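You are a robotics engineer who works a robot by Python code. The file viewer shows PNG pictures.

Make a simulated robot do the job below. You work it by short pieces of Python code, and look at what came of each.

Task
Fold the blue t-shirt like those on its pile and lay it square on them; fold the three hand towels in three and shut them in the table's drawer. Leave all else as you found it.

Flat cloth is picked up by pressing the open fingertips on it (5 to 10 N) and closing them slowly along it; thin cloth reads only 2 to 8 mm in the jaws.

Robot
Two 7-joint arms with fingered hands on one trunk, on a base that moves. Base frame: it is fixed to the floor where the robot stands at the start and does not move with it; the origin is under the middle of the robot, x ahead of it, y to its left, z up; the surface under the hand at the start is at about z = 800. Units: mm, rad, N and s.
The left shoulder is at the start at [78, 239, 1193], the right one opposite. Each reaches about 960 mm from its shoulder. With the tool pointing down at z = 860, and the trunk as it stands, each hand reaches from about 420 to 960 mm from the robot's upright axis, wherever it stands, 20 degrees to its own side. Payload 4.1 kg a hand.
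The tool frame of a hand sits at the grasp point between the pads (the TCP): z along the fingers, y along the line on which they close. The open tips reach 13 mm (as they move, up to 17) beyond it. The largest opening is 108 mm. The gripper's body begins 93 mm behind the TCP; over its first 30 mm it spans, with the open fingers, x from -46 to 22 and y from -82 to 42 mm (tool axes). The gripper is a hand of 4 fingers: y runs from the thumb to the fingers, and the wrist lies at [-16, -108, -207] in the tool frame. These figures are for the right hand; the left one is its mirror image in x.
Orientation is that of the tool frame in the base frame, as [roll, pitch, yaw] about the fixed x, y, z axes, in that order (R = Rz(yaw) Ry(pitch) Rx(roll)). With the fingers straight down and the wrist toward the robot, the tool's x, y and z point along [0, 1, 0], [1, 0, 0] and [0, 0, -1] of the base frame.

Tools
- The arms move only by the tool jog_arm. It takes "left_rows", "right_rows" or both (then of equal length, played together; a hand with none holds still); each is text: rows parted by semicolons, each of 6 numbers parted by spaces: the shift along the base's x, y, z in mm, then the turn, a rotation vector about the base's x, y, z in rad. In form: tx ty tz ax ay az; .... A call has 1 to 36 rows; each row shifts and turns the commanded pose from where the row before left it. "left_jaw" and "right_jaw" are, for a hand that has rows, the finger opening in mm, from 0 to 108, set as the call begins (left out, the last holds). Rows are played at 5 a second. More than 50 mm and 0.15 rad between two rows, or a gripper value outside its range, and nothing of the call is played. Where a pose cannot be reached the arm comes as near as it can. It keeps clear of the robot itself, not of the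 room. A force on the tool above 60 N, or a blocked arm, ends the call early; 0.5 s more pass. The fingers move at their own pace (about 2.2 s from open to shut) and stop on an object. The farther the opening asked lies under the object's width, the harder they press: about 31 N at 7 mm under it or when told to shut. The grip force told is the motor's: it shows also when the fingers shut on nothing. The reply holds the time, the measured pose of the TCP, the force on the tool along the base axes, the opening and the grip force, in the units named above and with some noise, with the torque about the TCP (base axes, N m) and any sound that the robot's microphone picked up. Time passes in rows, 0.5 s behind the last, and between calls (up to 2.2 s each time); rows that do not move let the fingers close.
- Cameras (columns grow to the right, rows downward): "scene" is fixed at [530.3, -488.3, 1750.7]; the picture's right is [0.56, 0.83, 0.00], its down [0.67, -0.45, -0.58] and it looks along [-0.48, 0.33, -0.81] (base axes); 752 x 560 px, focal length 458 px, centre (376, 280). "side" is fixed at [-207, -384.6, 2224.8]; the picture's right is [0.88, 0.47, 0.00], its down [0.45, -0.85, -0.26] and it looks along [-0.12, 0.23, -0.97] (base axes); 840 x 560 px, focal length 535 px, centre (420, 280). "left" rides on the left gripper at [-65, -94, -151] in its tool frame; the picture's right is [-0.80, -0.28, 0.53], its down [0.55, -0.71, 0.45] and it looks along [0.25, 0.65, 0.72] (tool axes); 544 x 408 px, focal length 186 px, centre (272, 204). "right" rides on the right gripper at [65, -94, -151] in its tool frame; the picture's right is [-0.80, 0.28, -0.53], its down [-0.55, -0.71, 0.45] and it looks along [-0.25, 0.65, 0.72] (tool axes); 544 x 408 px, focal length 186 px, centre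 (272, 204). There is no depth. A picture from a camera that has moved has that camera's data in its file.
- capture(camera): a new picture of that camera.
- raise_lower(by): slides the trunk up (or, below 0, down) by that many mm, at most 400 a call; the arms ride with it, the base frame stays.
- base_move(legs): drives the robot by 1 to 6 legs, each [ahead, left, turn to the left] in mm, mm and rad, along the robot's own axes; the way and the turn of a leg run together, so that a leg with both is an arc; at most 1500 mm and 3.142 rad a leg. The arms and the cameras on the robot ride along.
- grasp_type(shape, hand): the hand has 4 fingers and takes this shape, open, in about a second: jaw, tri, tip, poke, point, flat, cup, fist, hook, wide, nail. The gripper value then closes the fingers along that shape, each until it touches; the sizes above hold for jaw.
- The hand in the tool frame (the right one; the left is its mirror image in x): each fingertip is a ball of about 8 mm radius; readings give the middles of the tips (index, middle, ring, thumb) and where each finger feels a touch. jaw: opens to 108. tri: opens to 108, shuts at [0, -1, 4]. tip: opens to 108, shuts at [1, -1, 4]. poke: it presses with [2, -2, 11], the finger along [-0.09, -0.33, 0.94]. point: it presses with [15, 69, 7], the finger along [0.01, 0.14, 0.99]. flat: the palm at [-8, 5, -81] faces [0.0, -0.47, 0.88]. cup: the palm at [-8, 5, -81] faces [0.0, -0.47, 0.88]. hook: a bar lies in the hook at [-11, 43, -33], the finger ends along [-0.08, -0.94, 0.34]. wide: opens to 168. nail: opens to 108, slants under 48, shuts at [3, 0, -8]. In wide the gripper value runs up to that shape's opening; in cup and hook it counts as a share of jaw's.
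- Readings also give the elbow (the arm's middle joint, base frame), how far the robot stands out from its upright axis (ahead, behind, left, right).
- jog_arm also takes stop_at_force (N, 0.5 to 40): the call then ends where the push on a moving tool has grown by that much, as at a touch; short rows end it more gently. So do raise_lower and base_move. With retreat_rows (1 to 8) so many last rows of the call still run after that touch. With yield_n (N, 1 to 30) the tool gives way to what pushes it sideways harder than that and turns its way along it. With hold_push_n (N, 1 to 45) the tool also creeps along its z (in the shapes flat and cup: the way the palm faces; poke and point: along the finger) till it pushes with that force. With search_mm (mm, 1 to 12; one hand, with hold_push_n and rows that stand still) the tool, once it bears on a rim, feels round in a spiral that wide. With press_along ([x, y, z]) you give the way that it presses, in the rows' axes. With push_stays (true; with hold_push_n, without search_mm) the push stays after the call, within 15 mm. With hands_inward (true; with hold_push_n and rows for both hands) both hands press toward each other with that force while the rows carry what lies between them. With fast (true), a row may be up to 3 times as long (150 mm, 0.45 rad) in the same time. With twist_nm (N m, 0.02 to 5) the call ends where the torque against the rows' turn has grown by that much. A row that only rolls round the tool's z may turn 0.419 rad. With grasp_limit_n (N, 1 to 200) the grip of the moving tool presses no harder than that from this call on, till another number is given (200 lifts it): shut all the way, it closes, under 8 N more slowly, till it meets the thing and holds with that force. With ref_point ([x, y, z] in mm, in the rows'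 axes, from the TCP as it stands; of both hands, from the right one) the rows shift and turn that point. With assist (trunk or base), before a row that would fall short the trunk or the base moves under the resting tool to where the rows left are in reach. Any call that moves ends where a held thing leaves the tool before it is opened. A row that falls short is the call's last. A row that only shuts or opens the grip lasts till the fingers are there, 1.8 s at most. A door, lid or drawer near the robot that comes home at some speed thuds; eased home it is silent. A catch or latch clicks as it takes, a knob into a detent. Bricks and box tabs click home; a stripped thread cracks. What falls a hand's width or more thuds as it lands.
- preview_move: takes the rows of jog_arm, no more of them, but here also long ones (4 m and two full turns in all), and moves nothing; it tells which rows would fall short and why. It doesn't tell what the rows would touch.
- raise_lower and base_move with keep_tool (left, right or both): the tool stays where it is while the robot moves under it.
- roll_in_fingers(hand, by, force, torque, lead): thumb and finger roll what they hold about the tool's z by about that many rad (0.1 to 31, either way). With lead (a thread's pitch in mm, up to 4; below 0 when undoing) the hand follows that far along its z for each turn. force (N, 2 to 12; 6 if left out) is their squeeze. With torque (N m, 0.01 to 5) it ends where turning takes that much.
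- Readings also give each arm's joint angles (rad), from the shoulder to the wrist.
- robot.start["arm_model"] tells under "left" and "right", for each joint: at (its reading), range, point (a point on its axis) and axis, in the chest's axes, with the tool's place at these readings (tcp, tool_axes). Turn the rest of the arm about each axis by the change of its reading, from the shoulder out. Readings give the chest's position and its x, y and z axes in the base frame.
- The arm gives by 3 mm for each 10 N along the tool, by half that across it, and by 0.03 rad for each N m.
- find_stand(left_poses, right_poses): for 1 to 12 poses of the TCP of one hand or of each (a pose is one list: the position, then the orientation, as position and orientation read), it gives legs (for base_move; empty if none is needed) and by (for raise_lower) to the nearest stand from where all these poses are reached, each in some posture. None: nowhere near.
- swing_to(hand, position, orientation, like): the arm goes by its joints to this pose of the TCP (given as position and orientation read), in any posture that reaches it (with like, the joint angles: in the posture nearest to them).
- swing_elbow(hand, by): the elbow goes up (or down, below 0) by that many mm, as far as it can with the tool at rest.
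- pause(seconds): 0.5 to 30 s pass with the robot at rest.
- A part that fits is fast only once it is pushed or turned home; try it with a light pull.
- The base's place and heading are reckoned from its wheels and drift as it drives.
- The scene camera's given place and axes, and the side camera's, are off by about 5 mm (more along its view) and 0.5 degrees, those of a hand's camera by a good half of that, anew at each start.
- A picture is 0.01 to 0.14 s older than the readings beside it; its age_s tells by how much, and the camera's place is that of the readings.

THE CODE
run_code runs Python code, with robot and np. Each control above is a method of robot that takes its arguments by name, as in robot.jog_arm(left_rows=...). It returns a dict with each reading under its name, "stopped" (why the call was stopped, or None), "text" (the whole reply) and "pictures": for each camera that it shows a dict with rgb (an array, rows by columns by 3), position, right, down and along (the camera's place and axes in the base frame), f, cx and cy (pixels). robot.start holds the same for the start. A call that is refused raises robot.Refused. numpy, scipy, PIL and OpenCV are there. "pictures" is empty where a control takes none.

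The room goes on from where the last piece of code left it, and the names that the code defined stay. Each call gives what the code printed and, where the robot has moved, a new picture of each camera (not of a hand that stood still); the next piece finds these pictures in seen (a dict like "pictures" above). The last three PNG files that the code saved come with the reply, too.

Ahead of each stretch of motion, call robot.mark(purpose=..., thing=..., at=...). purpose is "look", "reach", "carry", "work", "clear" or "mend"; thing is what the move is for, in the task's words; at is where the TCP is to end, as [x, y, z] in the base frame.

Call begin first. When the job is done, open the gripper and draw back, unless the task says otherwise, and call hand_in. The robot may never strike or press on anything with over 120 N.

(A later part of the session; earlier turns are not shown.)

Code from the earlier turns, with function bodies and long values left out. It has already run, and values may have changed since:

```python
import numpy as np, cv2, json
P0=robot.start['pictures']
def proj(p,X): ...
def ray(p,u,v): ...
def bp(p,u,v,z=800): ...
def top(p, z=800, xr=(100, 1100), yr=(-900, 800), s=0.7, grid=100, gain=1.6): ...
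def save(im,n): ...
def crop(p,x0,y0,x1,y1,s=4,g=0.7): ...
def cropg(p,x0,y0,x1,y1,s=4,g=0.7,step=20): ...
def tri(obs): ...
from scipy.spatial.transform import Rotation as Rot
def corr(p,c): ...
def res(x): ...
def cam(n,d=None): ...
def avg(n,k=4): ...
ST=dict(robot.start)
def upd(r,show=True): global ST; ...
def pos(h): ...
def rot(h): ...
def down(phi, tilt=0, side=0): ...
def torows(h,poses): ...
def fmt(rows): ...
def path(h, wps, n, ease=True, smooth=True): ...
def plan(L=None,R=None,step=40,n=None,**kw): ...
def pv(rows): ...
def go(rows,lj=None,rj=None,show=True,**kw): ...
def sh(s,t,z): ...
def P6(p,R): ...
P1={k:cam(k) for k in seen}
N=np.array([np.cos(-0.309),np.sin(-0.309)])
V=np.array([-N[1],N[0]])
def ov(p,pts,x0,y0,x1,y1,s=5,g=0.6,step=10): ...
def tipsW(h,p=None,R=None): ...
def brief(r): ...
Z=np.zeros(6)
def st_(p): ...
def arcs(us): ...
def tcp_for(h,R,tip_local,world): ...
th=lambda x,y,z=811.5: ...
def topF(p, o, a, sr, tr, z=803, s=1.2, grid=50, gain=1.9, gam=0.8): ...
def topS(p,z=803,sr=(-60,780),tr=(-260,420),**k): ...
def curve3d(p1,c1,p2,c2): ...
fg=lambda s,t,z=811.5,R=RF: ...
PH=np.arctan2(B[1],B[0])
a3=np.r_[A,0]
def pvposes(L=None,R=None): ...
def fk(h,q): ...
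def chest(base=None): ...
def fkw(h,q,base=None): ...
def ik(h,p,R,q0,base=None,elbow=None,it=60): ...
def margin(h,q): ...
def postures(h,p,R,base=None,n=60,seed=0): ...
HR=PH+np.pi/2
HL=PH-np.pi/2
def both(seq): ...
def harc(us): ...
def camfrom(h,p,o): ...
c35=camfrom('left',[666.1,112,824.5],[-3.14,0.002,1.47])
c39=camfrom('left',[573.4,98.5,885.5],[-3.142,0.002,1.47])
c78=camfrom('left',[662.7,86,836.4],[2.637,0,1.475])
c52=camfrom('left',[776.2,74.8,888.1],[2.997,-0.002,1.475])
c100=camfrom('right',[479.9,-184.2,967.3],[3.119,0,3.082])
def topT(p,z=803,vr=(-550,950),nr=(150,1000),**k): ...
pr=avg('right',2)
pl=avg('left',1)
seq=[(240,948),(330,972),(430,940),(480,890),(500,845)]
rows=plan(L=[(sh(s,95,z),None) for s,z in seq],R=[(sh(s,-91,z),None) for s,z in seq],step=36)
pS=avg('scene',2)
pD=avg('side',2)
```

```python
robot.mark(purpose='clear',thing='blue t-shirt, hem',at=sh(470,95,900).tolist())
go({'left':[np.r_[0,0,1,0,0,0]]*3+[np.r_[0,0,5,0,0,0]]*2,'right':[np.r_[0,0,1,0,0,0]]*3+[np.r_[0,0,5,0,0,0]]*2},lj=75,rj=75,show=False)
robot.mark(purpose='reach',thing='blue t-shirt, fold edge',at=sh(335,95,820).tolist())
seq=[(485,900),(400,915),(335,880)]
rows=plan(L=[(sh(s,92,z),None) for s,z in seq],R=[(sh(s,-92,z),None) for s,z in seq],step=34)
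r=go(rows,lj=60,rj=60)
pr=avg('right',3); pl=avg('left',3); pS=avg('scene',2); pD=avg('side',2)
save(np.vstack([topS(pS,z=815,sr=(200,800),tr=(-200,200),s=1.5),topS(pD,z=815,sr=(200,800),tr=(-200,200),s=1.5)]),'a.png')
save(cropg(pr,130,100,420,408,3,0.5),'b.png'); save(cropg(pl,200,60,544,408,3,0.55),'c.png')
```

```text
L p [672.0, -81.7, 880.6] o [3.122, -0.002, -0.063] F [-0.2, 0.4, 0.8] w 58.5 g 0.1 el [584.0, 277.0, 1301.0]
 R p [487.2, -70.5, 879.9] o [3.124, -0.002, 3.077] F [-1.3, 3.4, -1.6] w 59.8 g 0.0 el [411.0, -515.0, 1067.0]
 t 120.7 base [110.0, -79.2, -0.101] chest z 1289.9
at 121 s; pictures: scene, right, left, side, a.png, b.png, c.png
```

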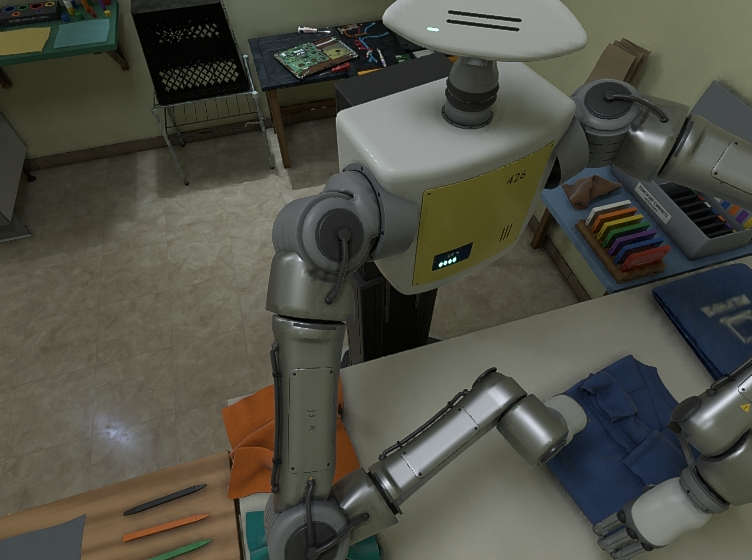

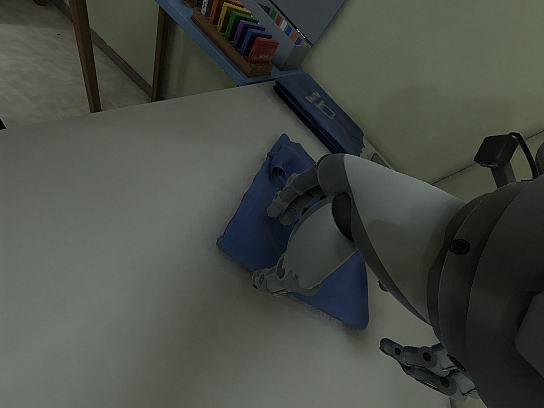

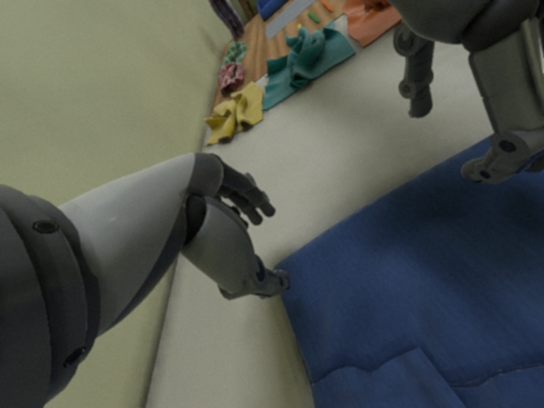

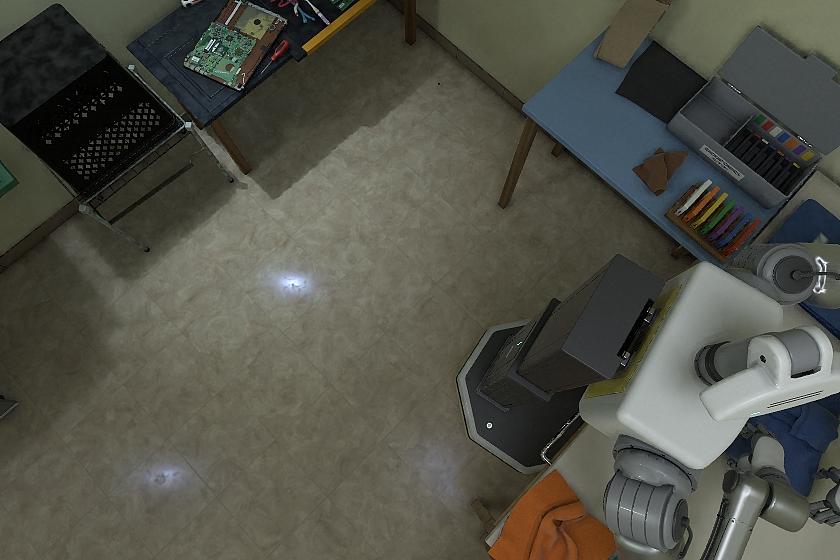

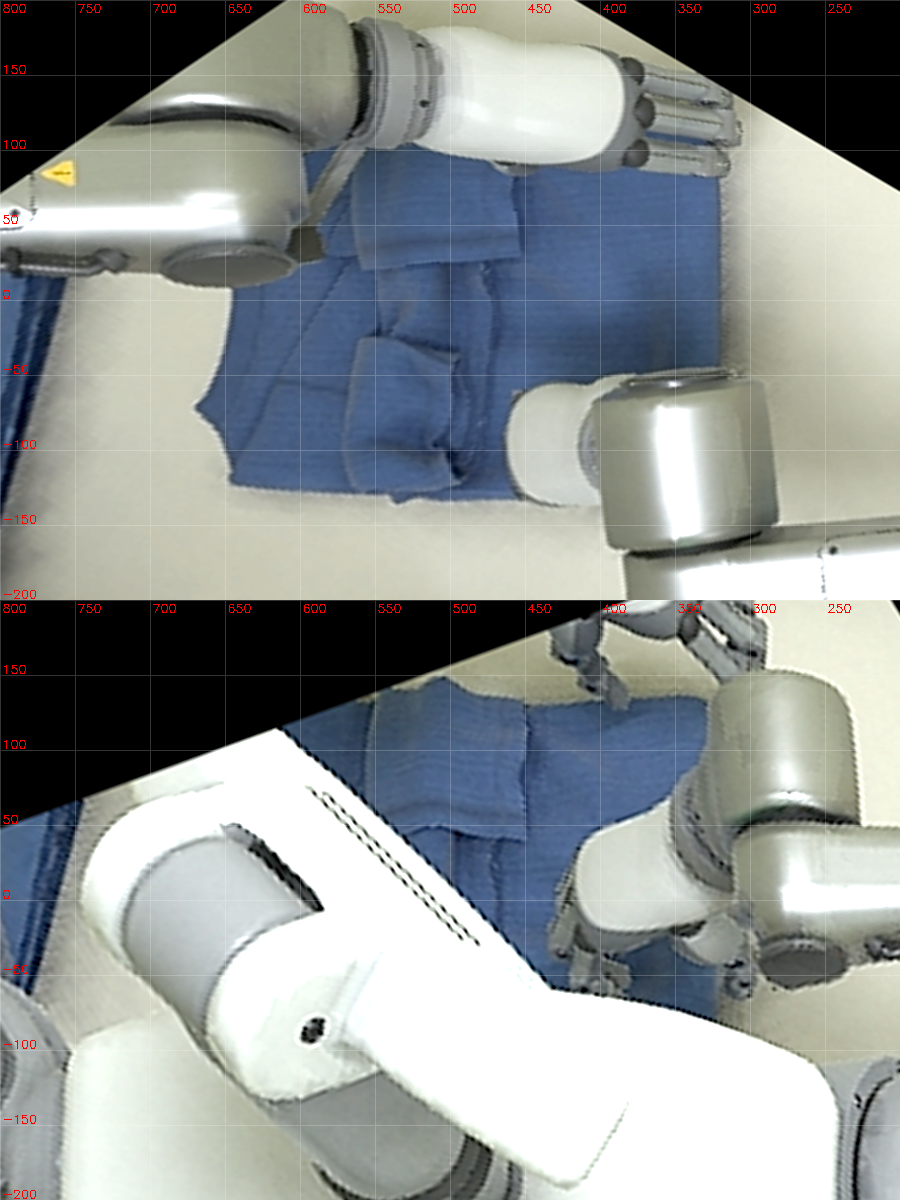

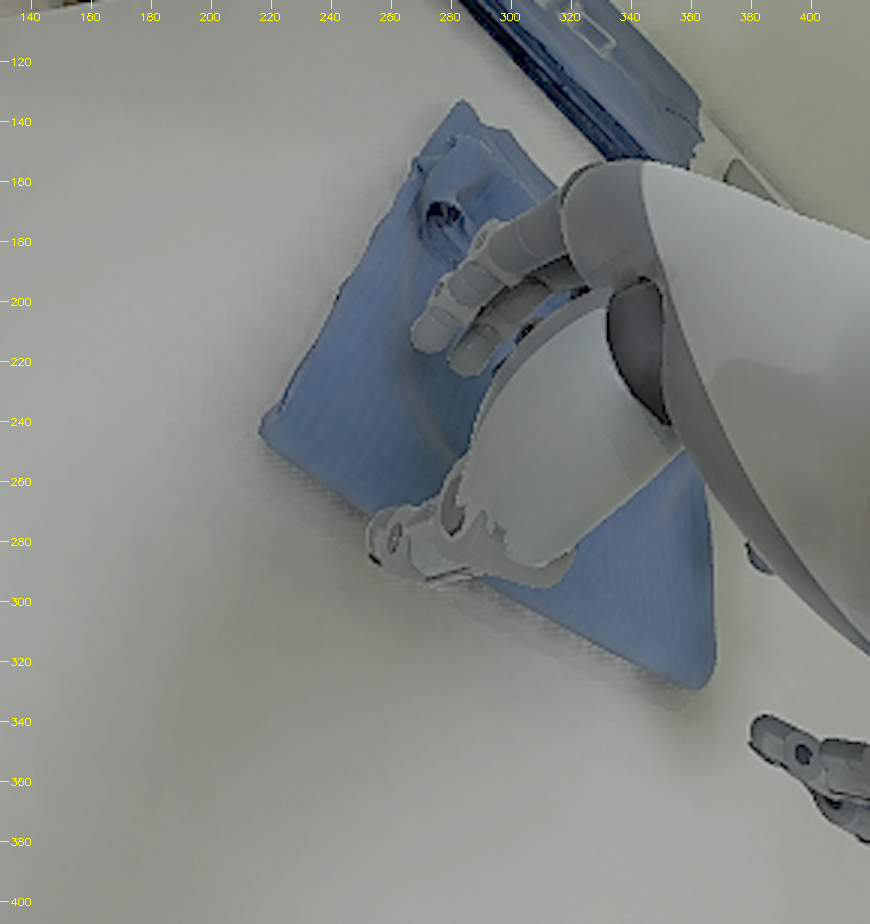

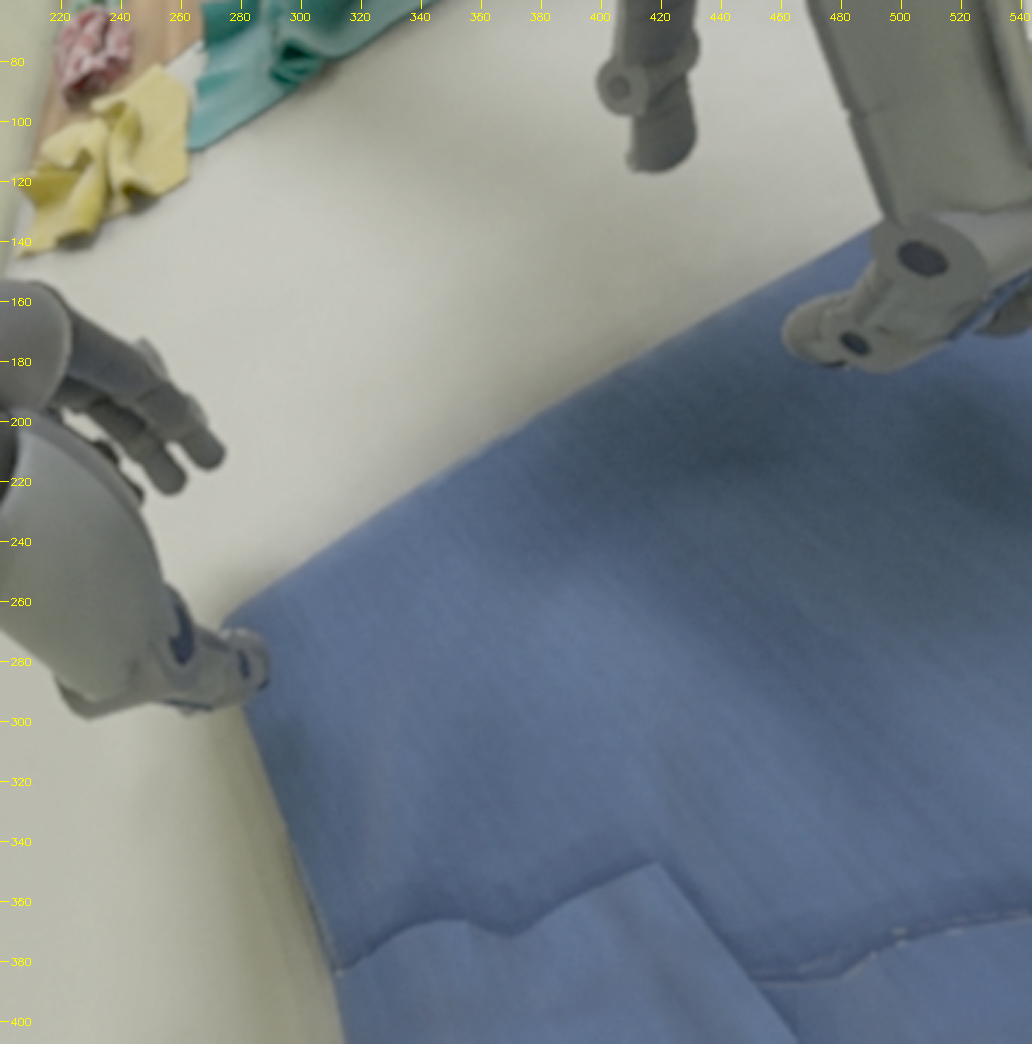

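```python
for z in(802,810,818,826):
    print(z,'R',[np.round(st_(bp(pr,u,v,z))).tolist() for u,v in[(217,245),(240,264),(310,304),(362,330)]],'L',[np.round(st_(bp(pl,u,v,z))).tolist() for u,v in[(275,266),(330,231),(400,187),(480,141)]])
print(st_(pr['position']),pr['position'][2],st_(pl['position']),pl['position'][2])
```

```text
802 R [[339.0, -127.0], [332.0, -89.0], [330.0, 31.0], [334.0, 142.0]] L [[319.0, 138.0], [316.0, 48.0], [313.0, -48.0], [314.0, -134.0]]
810 R [[335.0, -128.0], [328.0, -91.0], [327.0, 24.0], [331.0, 131.0]] L [[323.0, 134.0], [320.0, 47.0], [317.0, -45.0], [318.0, -129.0]]
818 R [[332.0, -129.0], [325.0, -94.0], [324.0, 18.0], [327.0, 120.0]] L [[327.0, 130.0], [324.0, 47.0], [321.0, -43.0], [323.0, -123.0]]
826 R [[328.0, -130.0], [322.0, -96.0], [321.0, 11.0], [324.0, 110.0]] L [[331.0, 127.0], [328.0, 46.0], [325.0, -40.0], [327.0, -117.0]]
(np.float64(238.87455769154218), np.float64(-158.152039373225)) 1028.0 (np.float64(431.22088632602964), np.float64(28.177077677314756)) 1029.0
at 121 s; pictures: none, as the robot has not moved
```

```python
RgL=down(HL,tilt=-0.13); RgR=down(HR,tilt=0.15)
pL=tcp_for('left',RgL,[0,30,4],sh(311,97,808.5)); pR=tcp_for('right',RgR,[-3,-30,3],sh(312,-97,808.5)); print(st_(pL),pL[2],st_(pR),pR[2])
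go(plan(L=[(pL+[0,0,9],RgL)],R=[(pR+[0,0,9],RgR)],step=18),lj=44,rj=44,show=False)
r=go(plan(L=[(pL-[0,0,1],RgL)],R=[(pR-[0,0,1],RgR)],n=2,ease=False),stop_at_force=6); print(r['left_fingertips'],r['right_fingertips'])
pr=avg('right',1); a=cropg(pr,170,150,370,330,3,0.5)
mv=[np.r_[a3*2.6,0,0,0]]*8+[Z]*3
r=go({'left':mv,'right':mv},lj=0,rj=0); print(r['left_fingertips'],r['right_fingertips'])
pr=avg('right',2); pl=avg('left',2)
save(np.hstack([a,cropg(pr,170,150,370,330,3,0.5)]),'b.png'); save(cropg(pl,200,60,544,408,3,0.55),'c.png')
```

```text
(np.float64(340.2283202409649), np.float64(97.00000000000006)) 816.35527185345 (np.float64(341.2148179406605), np.float64(-100.00000000000001)) 815.9494572080162
STOPPED: stopped in row 2 (right hand): the force on the tool changed by as much as was asked; the commanded pose now lies on the row's line, as far along as t
 L p [676.4, -76.9, 816.6] o [-3.007, 0.002, -0.064] F [-1.3, 0.2, 1.5] w 44.2 g 0.0 el [595.0, 236.0, 1270.0]
 R p [480.6, -62.1, 818.3] o [2.99, 0.002, 3.078] F [0.0, 0.8, 1.0] w 44.9 g 0.1 el [367.0, -521.0, 1032.0]
 t 123.9 base [110.0, -79.2, -0.101] chest z 1290.4 {'left_touch': [[-12.2, 29.7, 13.1], None, None, None]}
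[[-7.5, 28.4, 3.8], [10.3, 30.0, 3.9], [26.9, 29.6, 2.0], [1.4, -29.9, 3.2]] [[8.7, 28.9, 4.3], [-9.7, 29.8, 4.0], [-28.6, 29.8, -0.6], [-1.9, -30.3, 2.9]]
 L p [678.2, -56.1, 818.7] o [-3.007, 0.0, -0.065] F [-1.3, -0.2, 4.4] w 0.0 g 30.8 el [591.0, 252.0, 1275.0]
 R p [482.1, -41.8, 819.9] o [2.99, 0.003, 3.078] F [2.4, 0.0, 5.6] w 0.0 g 31.3 el [373.0, -503.0, 1024.0]
 t 126.6 base [110.0, -79.2, -0.101] chest z 1290.5 {'left_mean force': [-0.94, -0.94, 4.13], 'right_mean force': [1.81, 1.15, 5.42]}
[[-9.7, 6.2, 5.6], [11.2, 6.8, 5.3], [27.0, 2.3, 1.4], [-0.1, -12.1, 4.4]] [[9.1, 5.4, 4.1], [-10.1, 6.5, 5.6], [-28.0, 3.0, 0.5], [-0.2, -13.3, 3.9]]
at 127 s; pictures: scene, right, left, side, b.png, c.png
```

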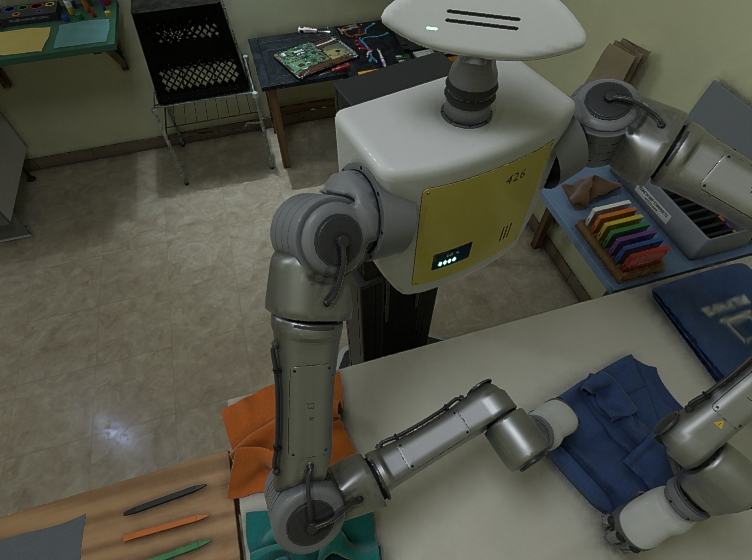

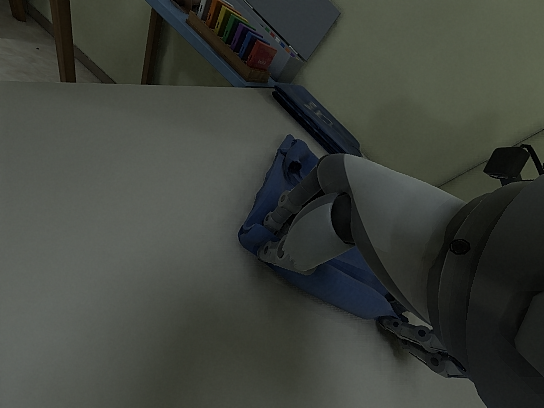

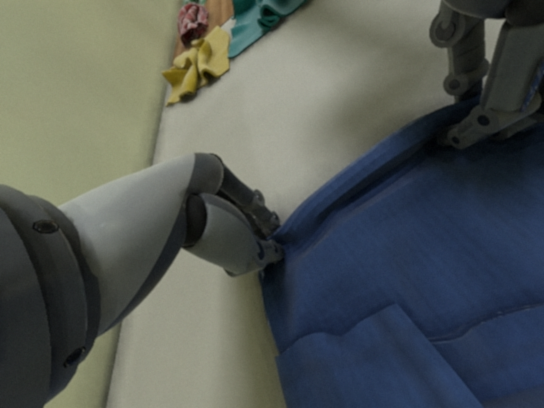

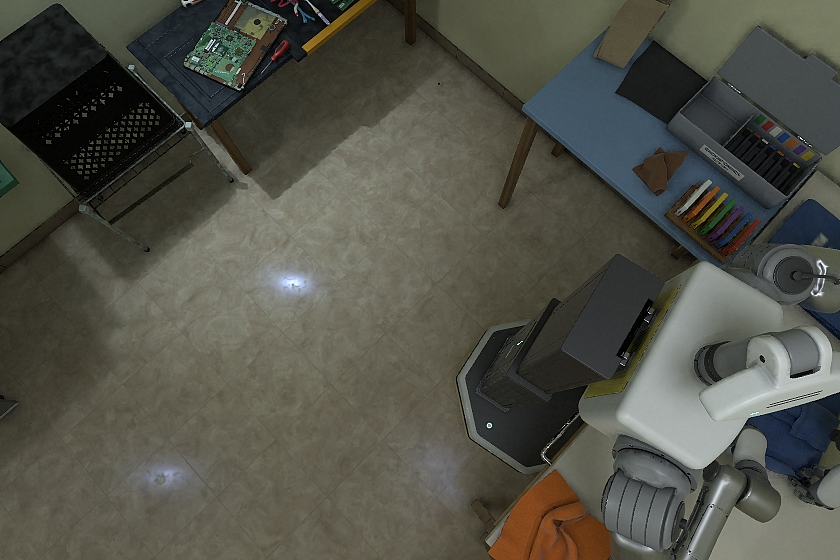

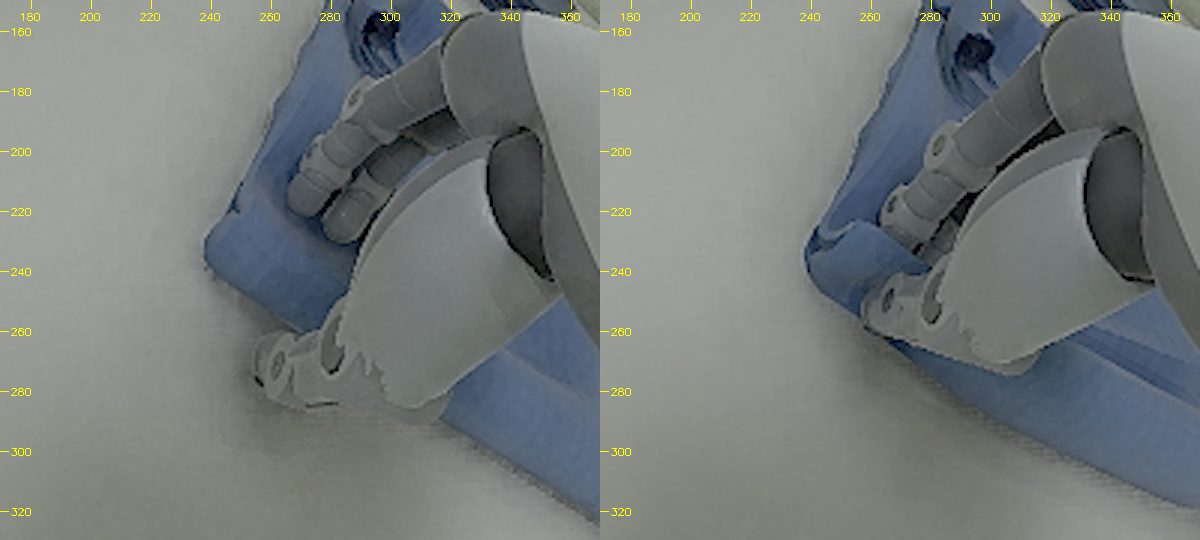

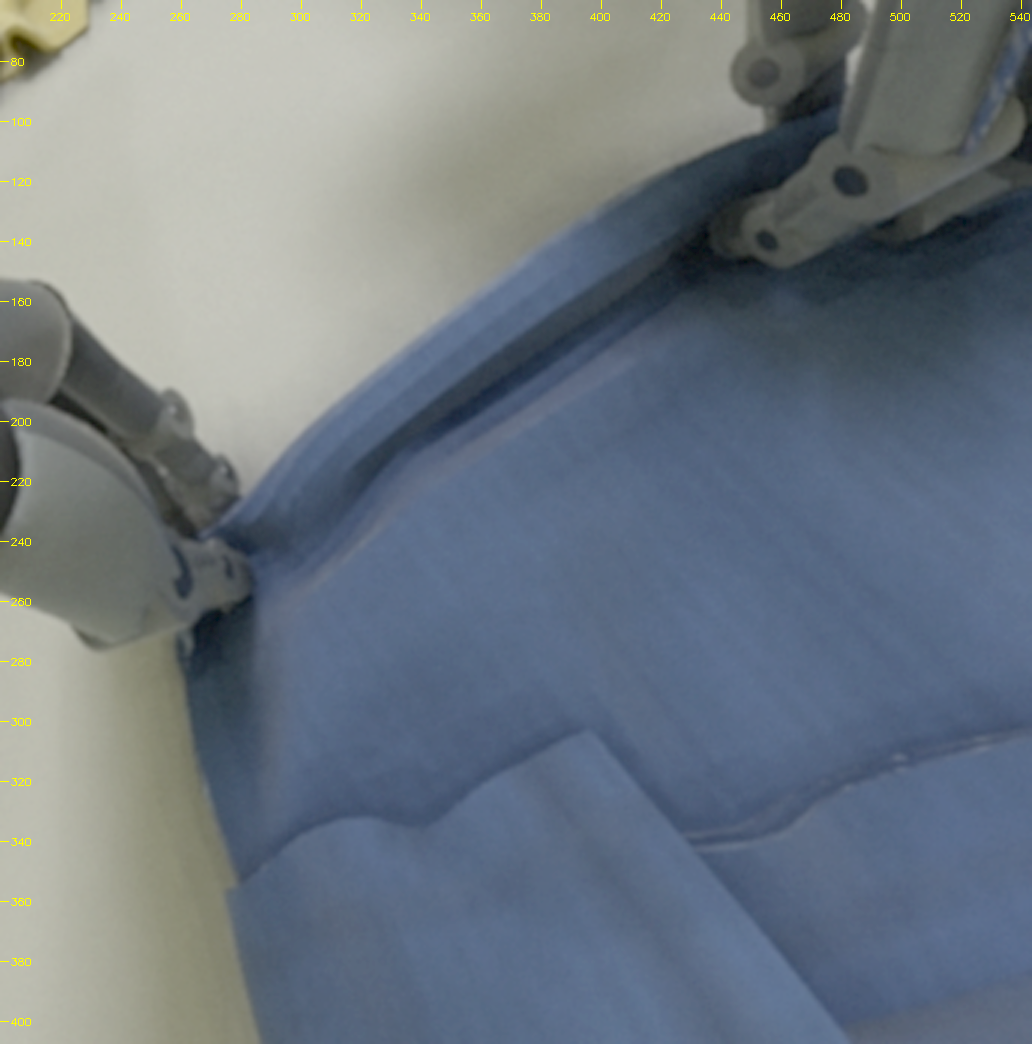

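```python
S=cam('scene',P0); D=cam('side',P1) if False else P1['side']; S=P1['scene']
def nv(X): return np.r_[np.array(X[:2])@N,np.array(X[:2])@V,X[2:]].round()
for n,o in dict(box1=[(S,620,148),(D,667,126)],box2=[(S,712,241),(D,768,208)],lid=[(S,714,81),(D,757,25)],boxb=[(S,671,137),(D,715,76)]).items(): X,e=tri(o); print(n,nv(X),e)
def tb(n,v,z): return np.r_[n*N+v*V,z]
TH=np.arctan2(N[1],N[0])
W_=np.linalg.norm((pos('left')-pos('right'))[:2]); print(W_)
def pair(c,z,ang,lean):
    # c: xy midpoint, ang: heading of right->left line, lean: fingertips point away from robot
    e=np.array([np.cos(ang),np.sin(ang)])
    return (np.r_[c+e*W_/2,z],down(ang-np.pi/2,tilt=lean)),(np.r_[c-e*W_/2,z],down(ang+np.pi/2,tilt=-lean))
seq=[pair(sh(385,0,0)[:2],900,PH,-0.1),pair(sh(440,5,0)[:2],1030,PH,0.0),pair(sh(490,30,0)[:2],1150,PH+0.12,0.15),pair(sh(480,85,0)[:2],1200,PH+0.75,0.3)]
rows=plan(L=[s[0] for s in seq],R=[s[1] for s in seq],step=34); pv(rows)
# model check for the lay from the new stand
nb=(109,112,0.436,1291)
for h,i in(('left',0),('right',1)):
    q=np.array(ST[h+'_joint angles'])
    for s in seq: q,e=ik(h,*s[i],q)
    print(h,q.round(2),e)
    for n,z,l in[(560,1200,0.3),(640,1175,0.4),(450,1040,0.35),(275,850,0.3)]:
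        q,e=ik(h,*pair(tb(n,658,0)[:2],z,TH+np.pi/2,l)[i],q,nb); print('  ',q.round(2),round(e,4),margin(h,q).min().round(2),nv(fkw(h,q,nb)[2][3]))
```

```text
box1 [-171.  653.  891.] [np.float64(18.4), np.float64(18.4)]
box2 [184. 674. 875.] [np.float64(26.3), np.float64(26.3)]
lid [-187.  896. 1057.] [np.float64(1.5), np.float64(1.5)]
boxb [-182.  860.  886.] [np.float64(0.5), np.float64(0.5)]
196.62070084301908
25 rows; every row is in reach
left fingertips at the last pose, as now bent (base frame): [[746.0, 115.0, 1195.0], [763.0, 128.0, 1195.0], [771.0, 143.0, 1198.0], [743.0, 135.0, 1191.0]]
right fingertips at the last pose, as now bent (base frame): [[588.0, -1.0, 1191.0], [602.0, 11.0, 1191.0], [617.0, 21.0, 1196.0], [606.0, -9.0, 1198.0]]
left [ 1.94  1.58 -1.98  2.17  1.71 -0.29  0.13] 6.508185994632537e-05
   [ 1.92  0.98 -2.    1.65  1.7  -0.19  0.37] 0.0 0.57 [  76.  708. 1475.]
   [ 1.86  0.77 -2.07  1.43  1.6  -0.    0.52] 0.0001 0.49 [ 149.  690. 1446.]
   [ 1.99  0.87 -2.57  1.89  2.19  0.48 -0.09] 0.0001 0.0 [ 103.  695. 1482.]
   [ 1.53  1.04 -2.57  1.93  2.    0.68 -0.35] 0.0001 0.0 [  24.  753. 1347.]
right [ 1.54  0.31 -0.87  1.75  1.82 -1.68 -0.57] 7.632528396340304e-06
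   [ 1.49  0.5  -0.83  1.37  1.81 -1.86 -1.15] 0.0 0.15 [ 607.  250. 1320.]
   [ 1.49  0.51 -0.89  1.21  1.68 -1.87 -1.36] 0.0 0.14 [ 608.  248. 1318.]
   [ 1.26  0.39 -1.    1.67  1.57 -1.64 -0.93] 0.0 0.37 [ 589.  254. 1214.]
   [ 1.04  0.09 -1.31  1.6   1.25 -1.36 -0.79] 0.0 0.49 [ 494.  282. 1098.]
at 127 s; pictures: scene, side
```

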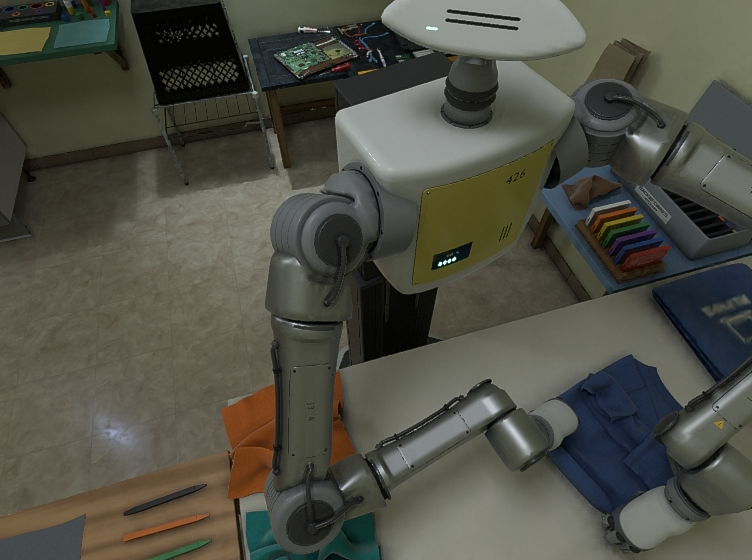

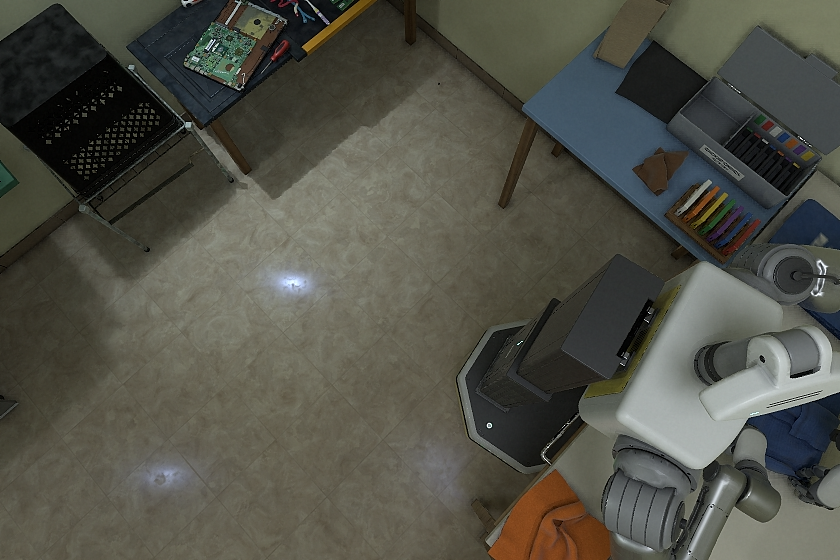

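```python
robot.mark(purpose='carry',thing='blue t-shirt, folded, to its pile',at=tb(275,757,850).tolist())
go({h:v[:7] for h,v in rows.items()})
pr=avg('right',1); pl=avg('left',1)
save(np.hstack([cropg(pr,150,120,450,408,2,0.5),cropg(pl,200,60,544,348,2,0.55)]),'a.png')
```

```text
L p [682.8, -11.4, 948.4] o [-3.081, 0.0, -0.061] F [-3.2, 1.1, -1.0] w 0.0 g 31.2 el [557.0, 328.0, 1358.0]
 R p [486.9, 1.1, 946.9] o [3.077, -0.005, 3.081] F [2.1, 0.5, -0.6] w 0.0 g 31.2 el [454.0, -453.0, 1073.0]
 t 129.2 base [110.0, -79.2, -0.101] chest z 1289.6
at 129 s; pictures: scene, right, left, side, a.png
```

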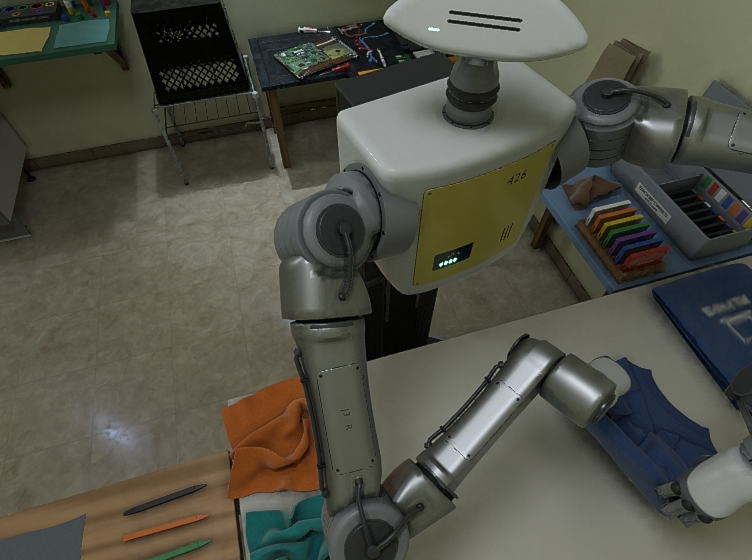

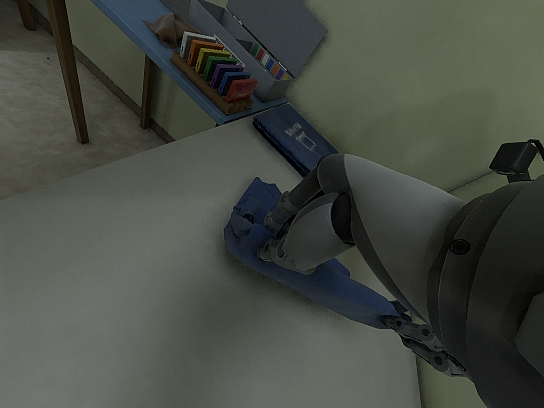

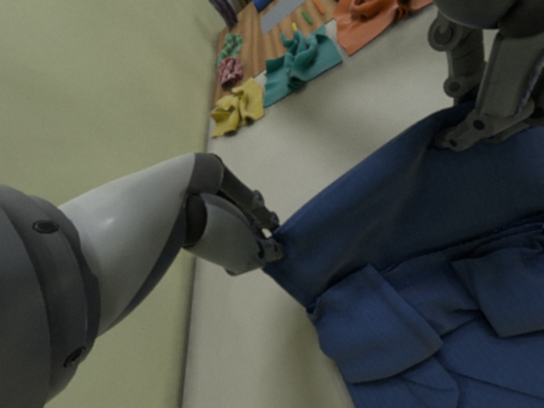

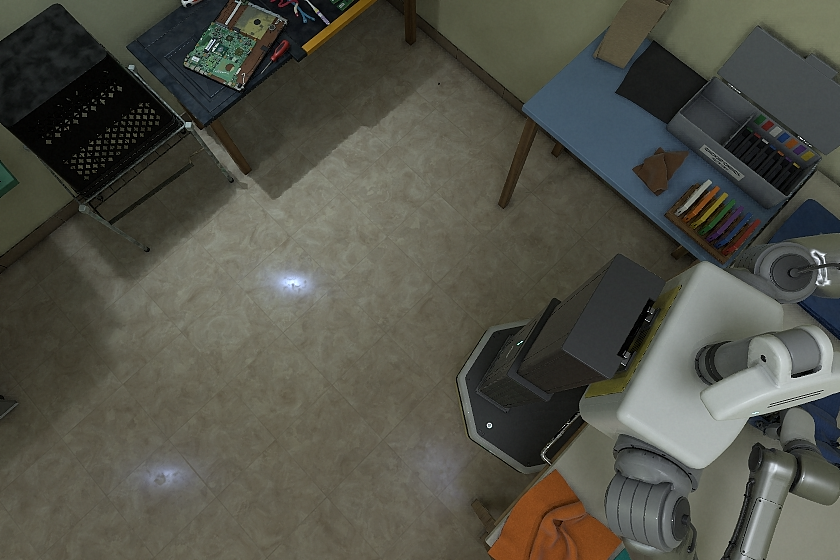

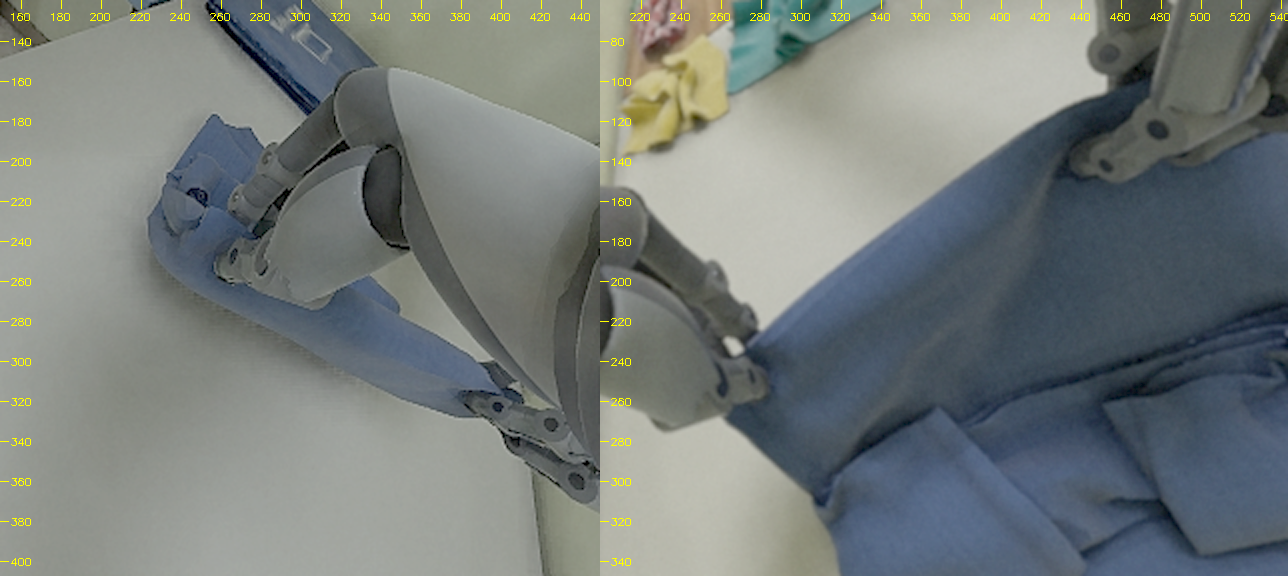

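```python
W_=193.0
seq=[pair(sh(440,5,0)[:2],1030,PH,0.0),pair(sh(490,30,0)[:2],1150,PH+0.12,0.15),pair(sh(480,85,0)[:2],1200,PH+0.75,0.3)]
rows=plan(L=[s[0] for s in seq],R=[s[1] for s in seq],step=32)
r=go(rows); print(r['left_joint angles'],r['right_joint angles'])
```

```text
L p [748.8, 125.3, 1199.5] o [2.84, 0.002, 0.687] F [-1.5, -0.8, -0.3] w 0.0 g 31.3 el [385.0, 466.0, 1445.0]
 R p [599.5, 2.0, 1199.5] o [-2.841, 0.0, -2.463] F [0.8, 0.6, 1.5] w 0.0 g 31.5 el [560.0, -336.0, 1309.0]
 t 133.5 base [110.0, -79.2, -0.101] chest z 1291.1 
[1.806, 1.606, -1.829, 2.19, 1.653, -0.337, 0.173] [1.531, 0.3, -0.857, 1.761, 1.803, -1.693, -0.553]
at 134 s; pictures: scene, right, left, side
```

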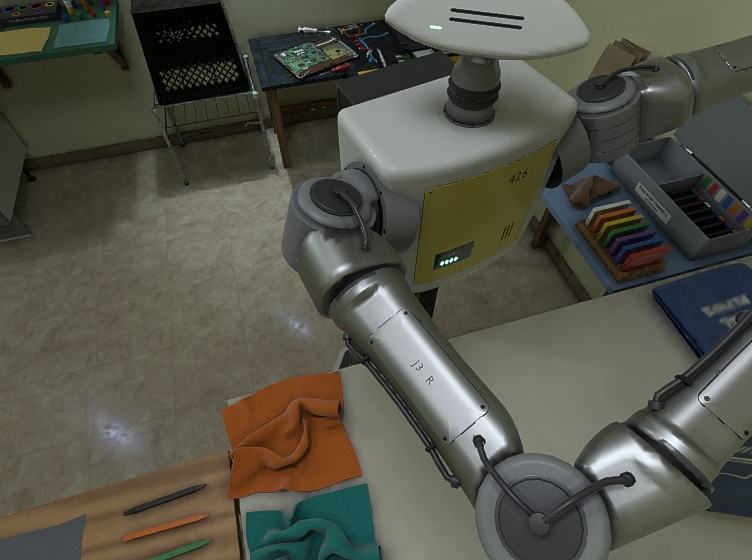

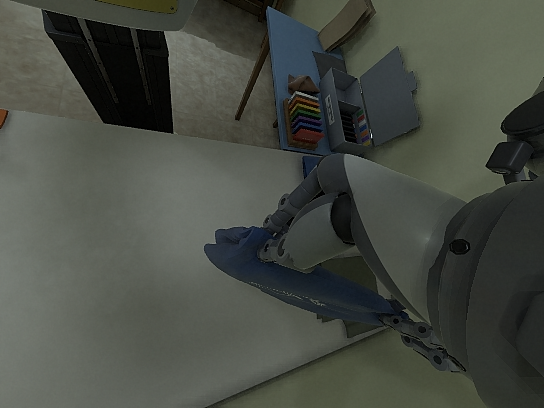

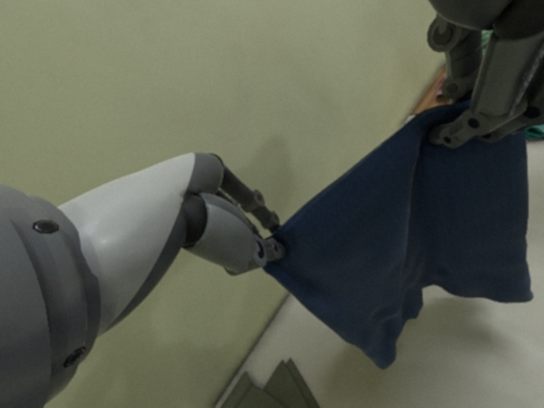

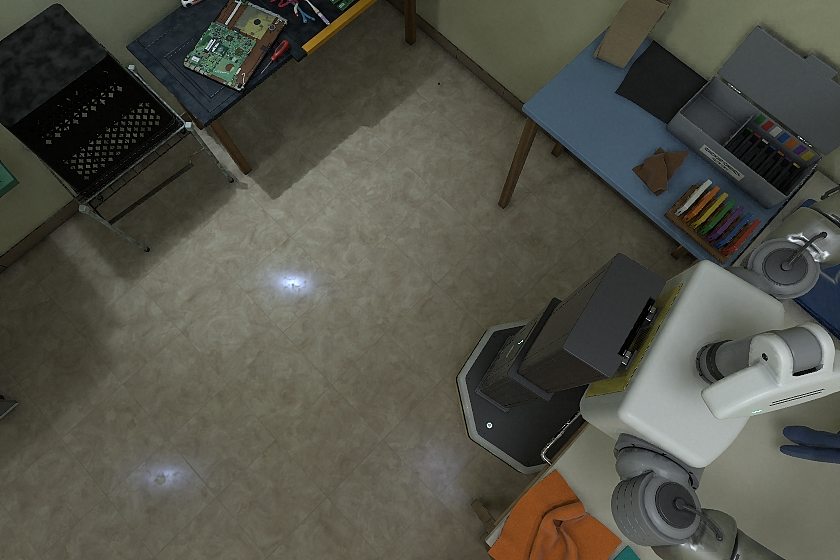

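```python
def leg(x,y,hd):
    x0,y0,h0=ST['robot x, y, heading']; d=hd-h0; m=h0+d/2; k=np.sinc(d/2/np.pi)
    v=Rot.from_euler('z',-m).apply([x-x0,y-y0,0])/k; return [float(v[0]),float(v[1]),float(d)]
lg=leg(112,108,0.42); print(lg)
r=upd(robot.base_move(legs=[lg])); print(nv(pos('left')),nv(pos('right')))
pr=avg('right',2); pl=avg('left',2); pS=avg('scene',2); pD=avg('side',2)
save(np.hstack([topT(pr,z=830,vr=(400,950),nr=(150,850),s=1.0,gain=2.2),topT(pl,z=830,vr=(400,950),nr=(150,850),s=1.0)]),'a.png')
```

```text
[32.06803591271455, 186.60960013214958, 0.521]
 L p [562.5, 604.5, 1199.5] o [2.838, 0.0, 1.211] F [-3.1, -1.8, -1.3] w 0.0 g 31.4 el [77.0, 717.0, 1445.0]
 R p [494.8, 422.6, 1199.7] o [-2.838, 0.002, -1.932] F [1.1, 1.6, 0.3] w 0.0 g 31.0 el [630.0, 111.0, 1310.0]
 t 138.3 base [107.9, 106.0, 0.423] chest z 1291.1 
[ 352.  747. 1200.] [ 343.  553. 1200.]
at 138 s; pictures: scene, right, left, side, a.png
```

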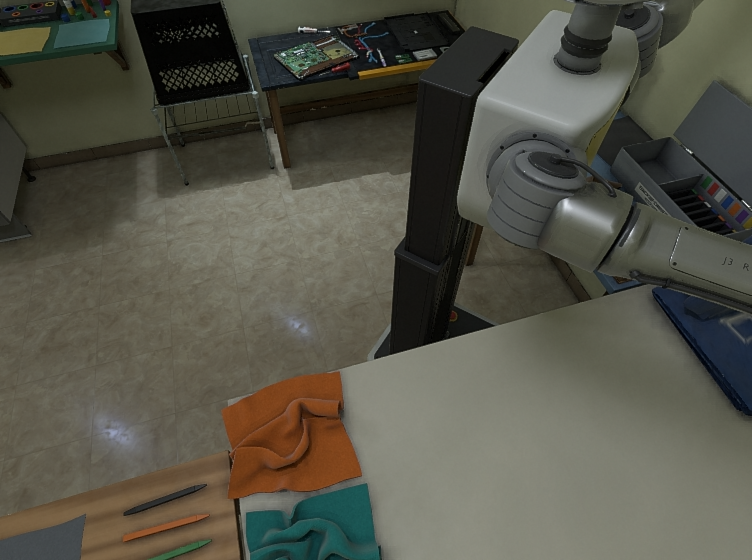

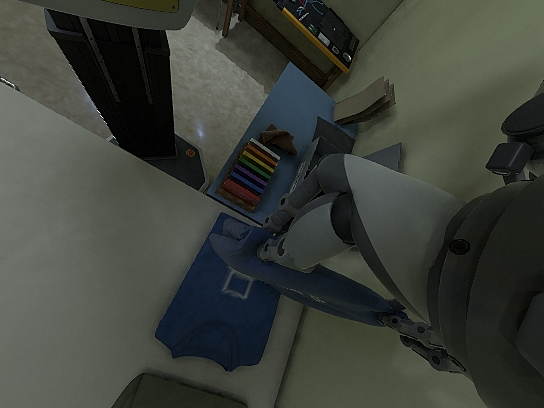

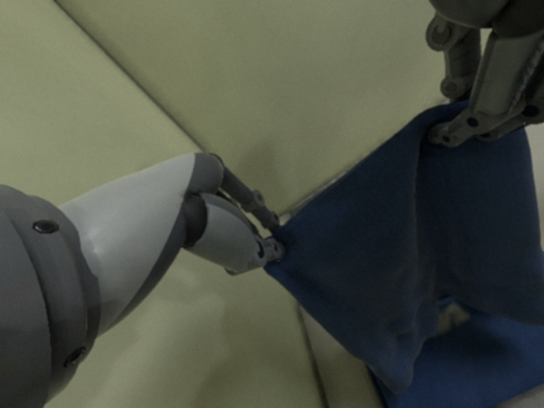

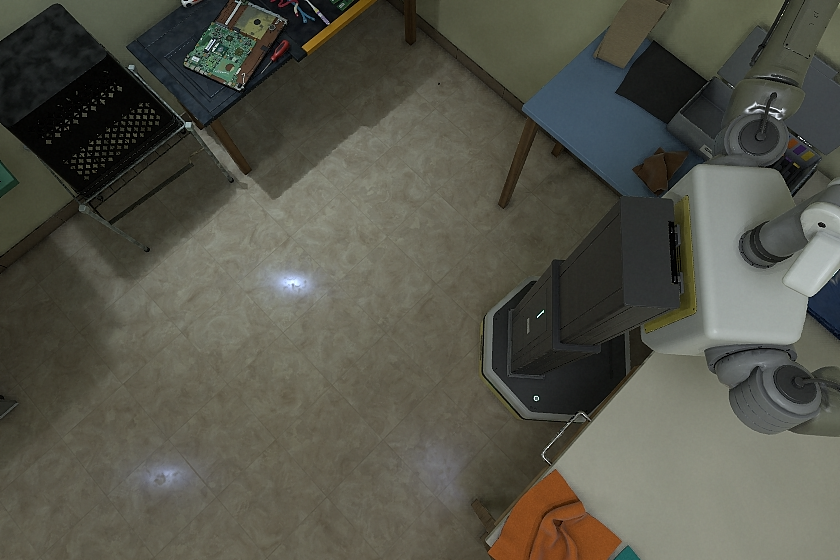

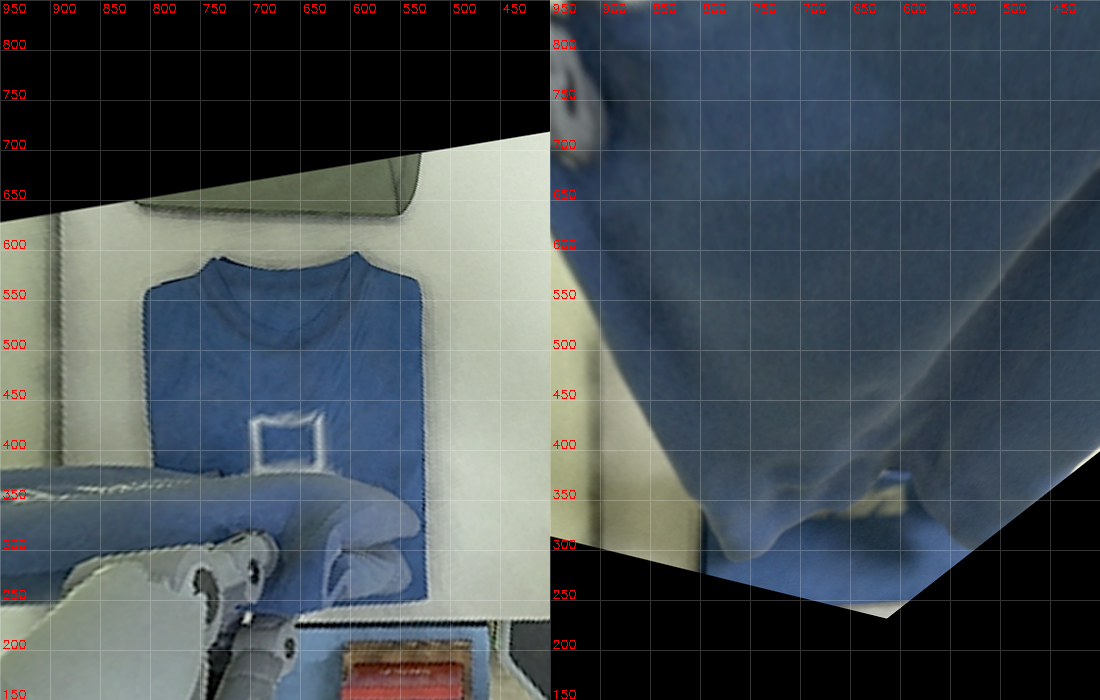

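```python
W_=195.0; ANG=TH+np.pi/2+0.01
def pp(n,z,l=0.3,v=662): return pair(tb(n,v+0.012*(n-400),0)[:2],z,ANG,l)
seq=[pp(500,1205),pp(640,1203,0.38),pp(672,1192,0.4)]
rows=plan(L=[s[0] for s in seq],R=[s[1] for s in seq],step=32)
seq2=[pp(672,1192,0.4),pp(620,1165,0.38),pp(540,1120,0.35),pp(440,1045),pp(350,958),pp(298,892),pp(272,860)]
ex={h:[np.r_[seq2[i+1][k][0]-seq2[i][k][0],(seq2[i+1][k][1]*seq2[i][k][1].inv()).as_rotvec()] for i in range(len(seq2)-1)] for k,h in enumerate(('left','right'))}
pv({h:rows[h]+ex[h] for h in rows})
```

```text
19 rows; every row is in reach
left fingertips at the last pose, as now bent (base frame): [[493.0, 627.0, 857.0], [499.0, 651.0, 858.0], [496.0, 665.0, 860.0], [480.0, 640.0, 854.0]]
right fingertips at the last pose, as now bent (base frame): [[425.0, 445.0, 854.0], [431.0, 464.0, 854.0], [440.0, 479.0, 861.0], [444.0, 449.0, 860.0]]
at 141 s; pictures: scene, side
```

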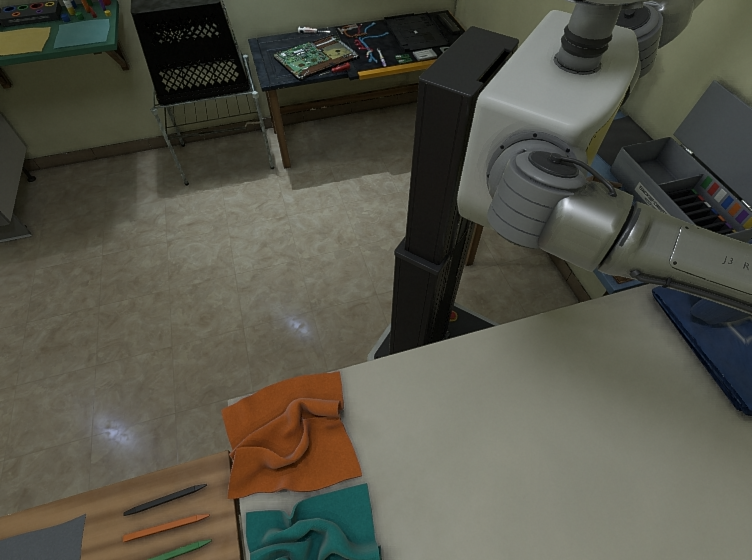

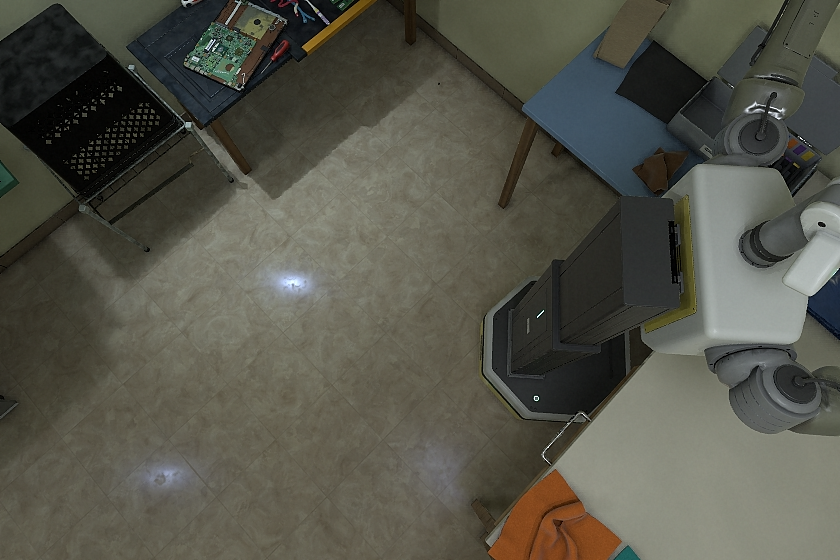

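```python
r=go(rows)
pr=avg('right',2); pl=avg('left',2)
save(cropg(pr,100,60,450,380,3,0.5),'a.png'); save(cropg(pl,200,60,544,408,3,0.55),'b.png')
```

```text
L p [871.5, 521.9, 1191.5] o [2.742, 0.002, 1.27] F [-2.0, 0.2, -0.1] w 0.0 g 30.8 el [360.0, 624.0, 1402.0]
 R p [814.4, 336.1, 1191.9] o [-2.744, -0.003, -1.872] F [0.0, 2.9, 0.4] w 0.0 g 30.8 el [650.0, 58.0, 1362.0]
 t 144.6 base [108.0, 105.9, 0.423] chest z 1291.8
at 145 s; pictures: scene, right, left, side, a.png, b.png
```

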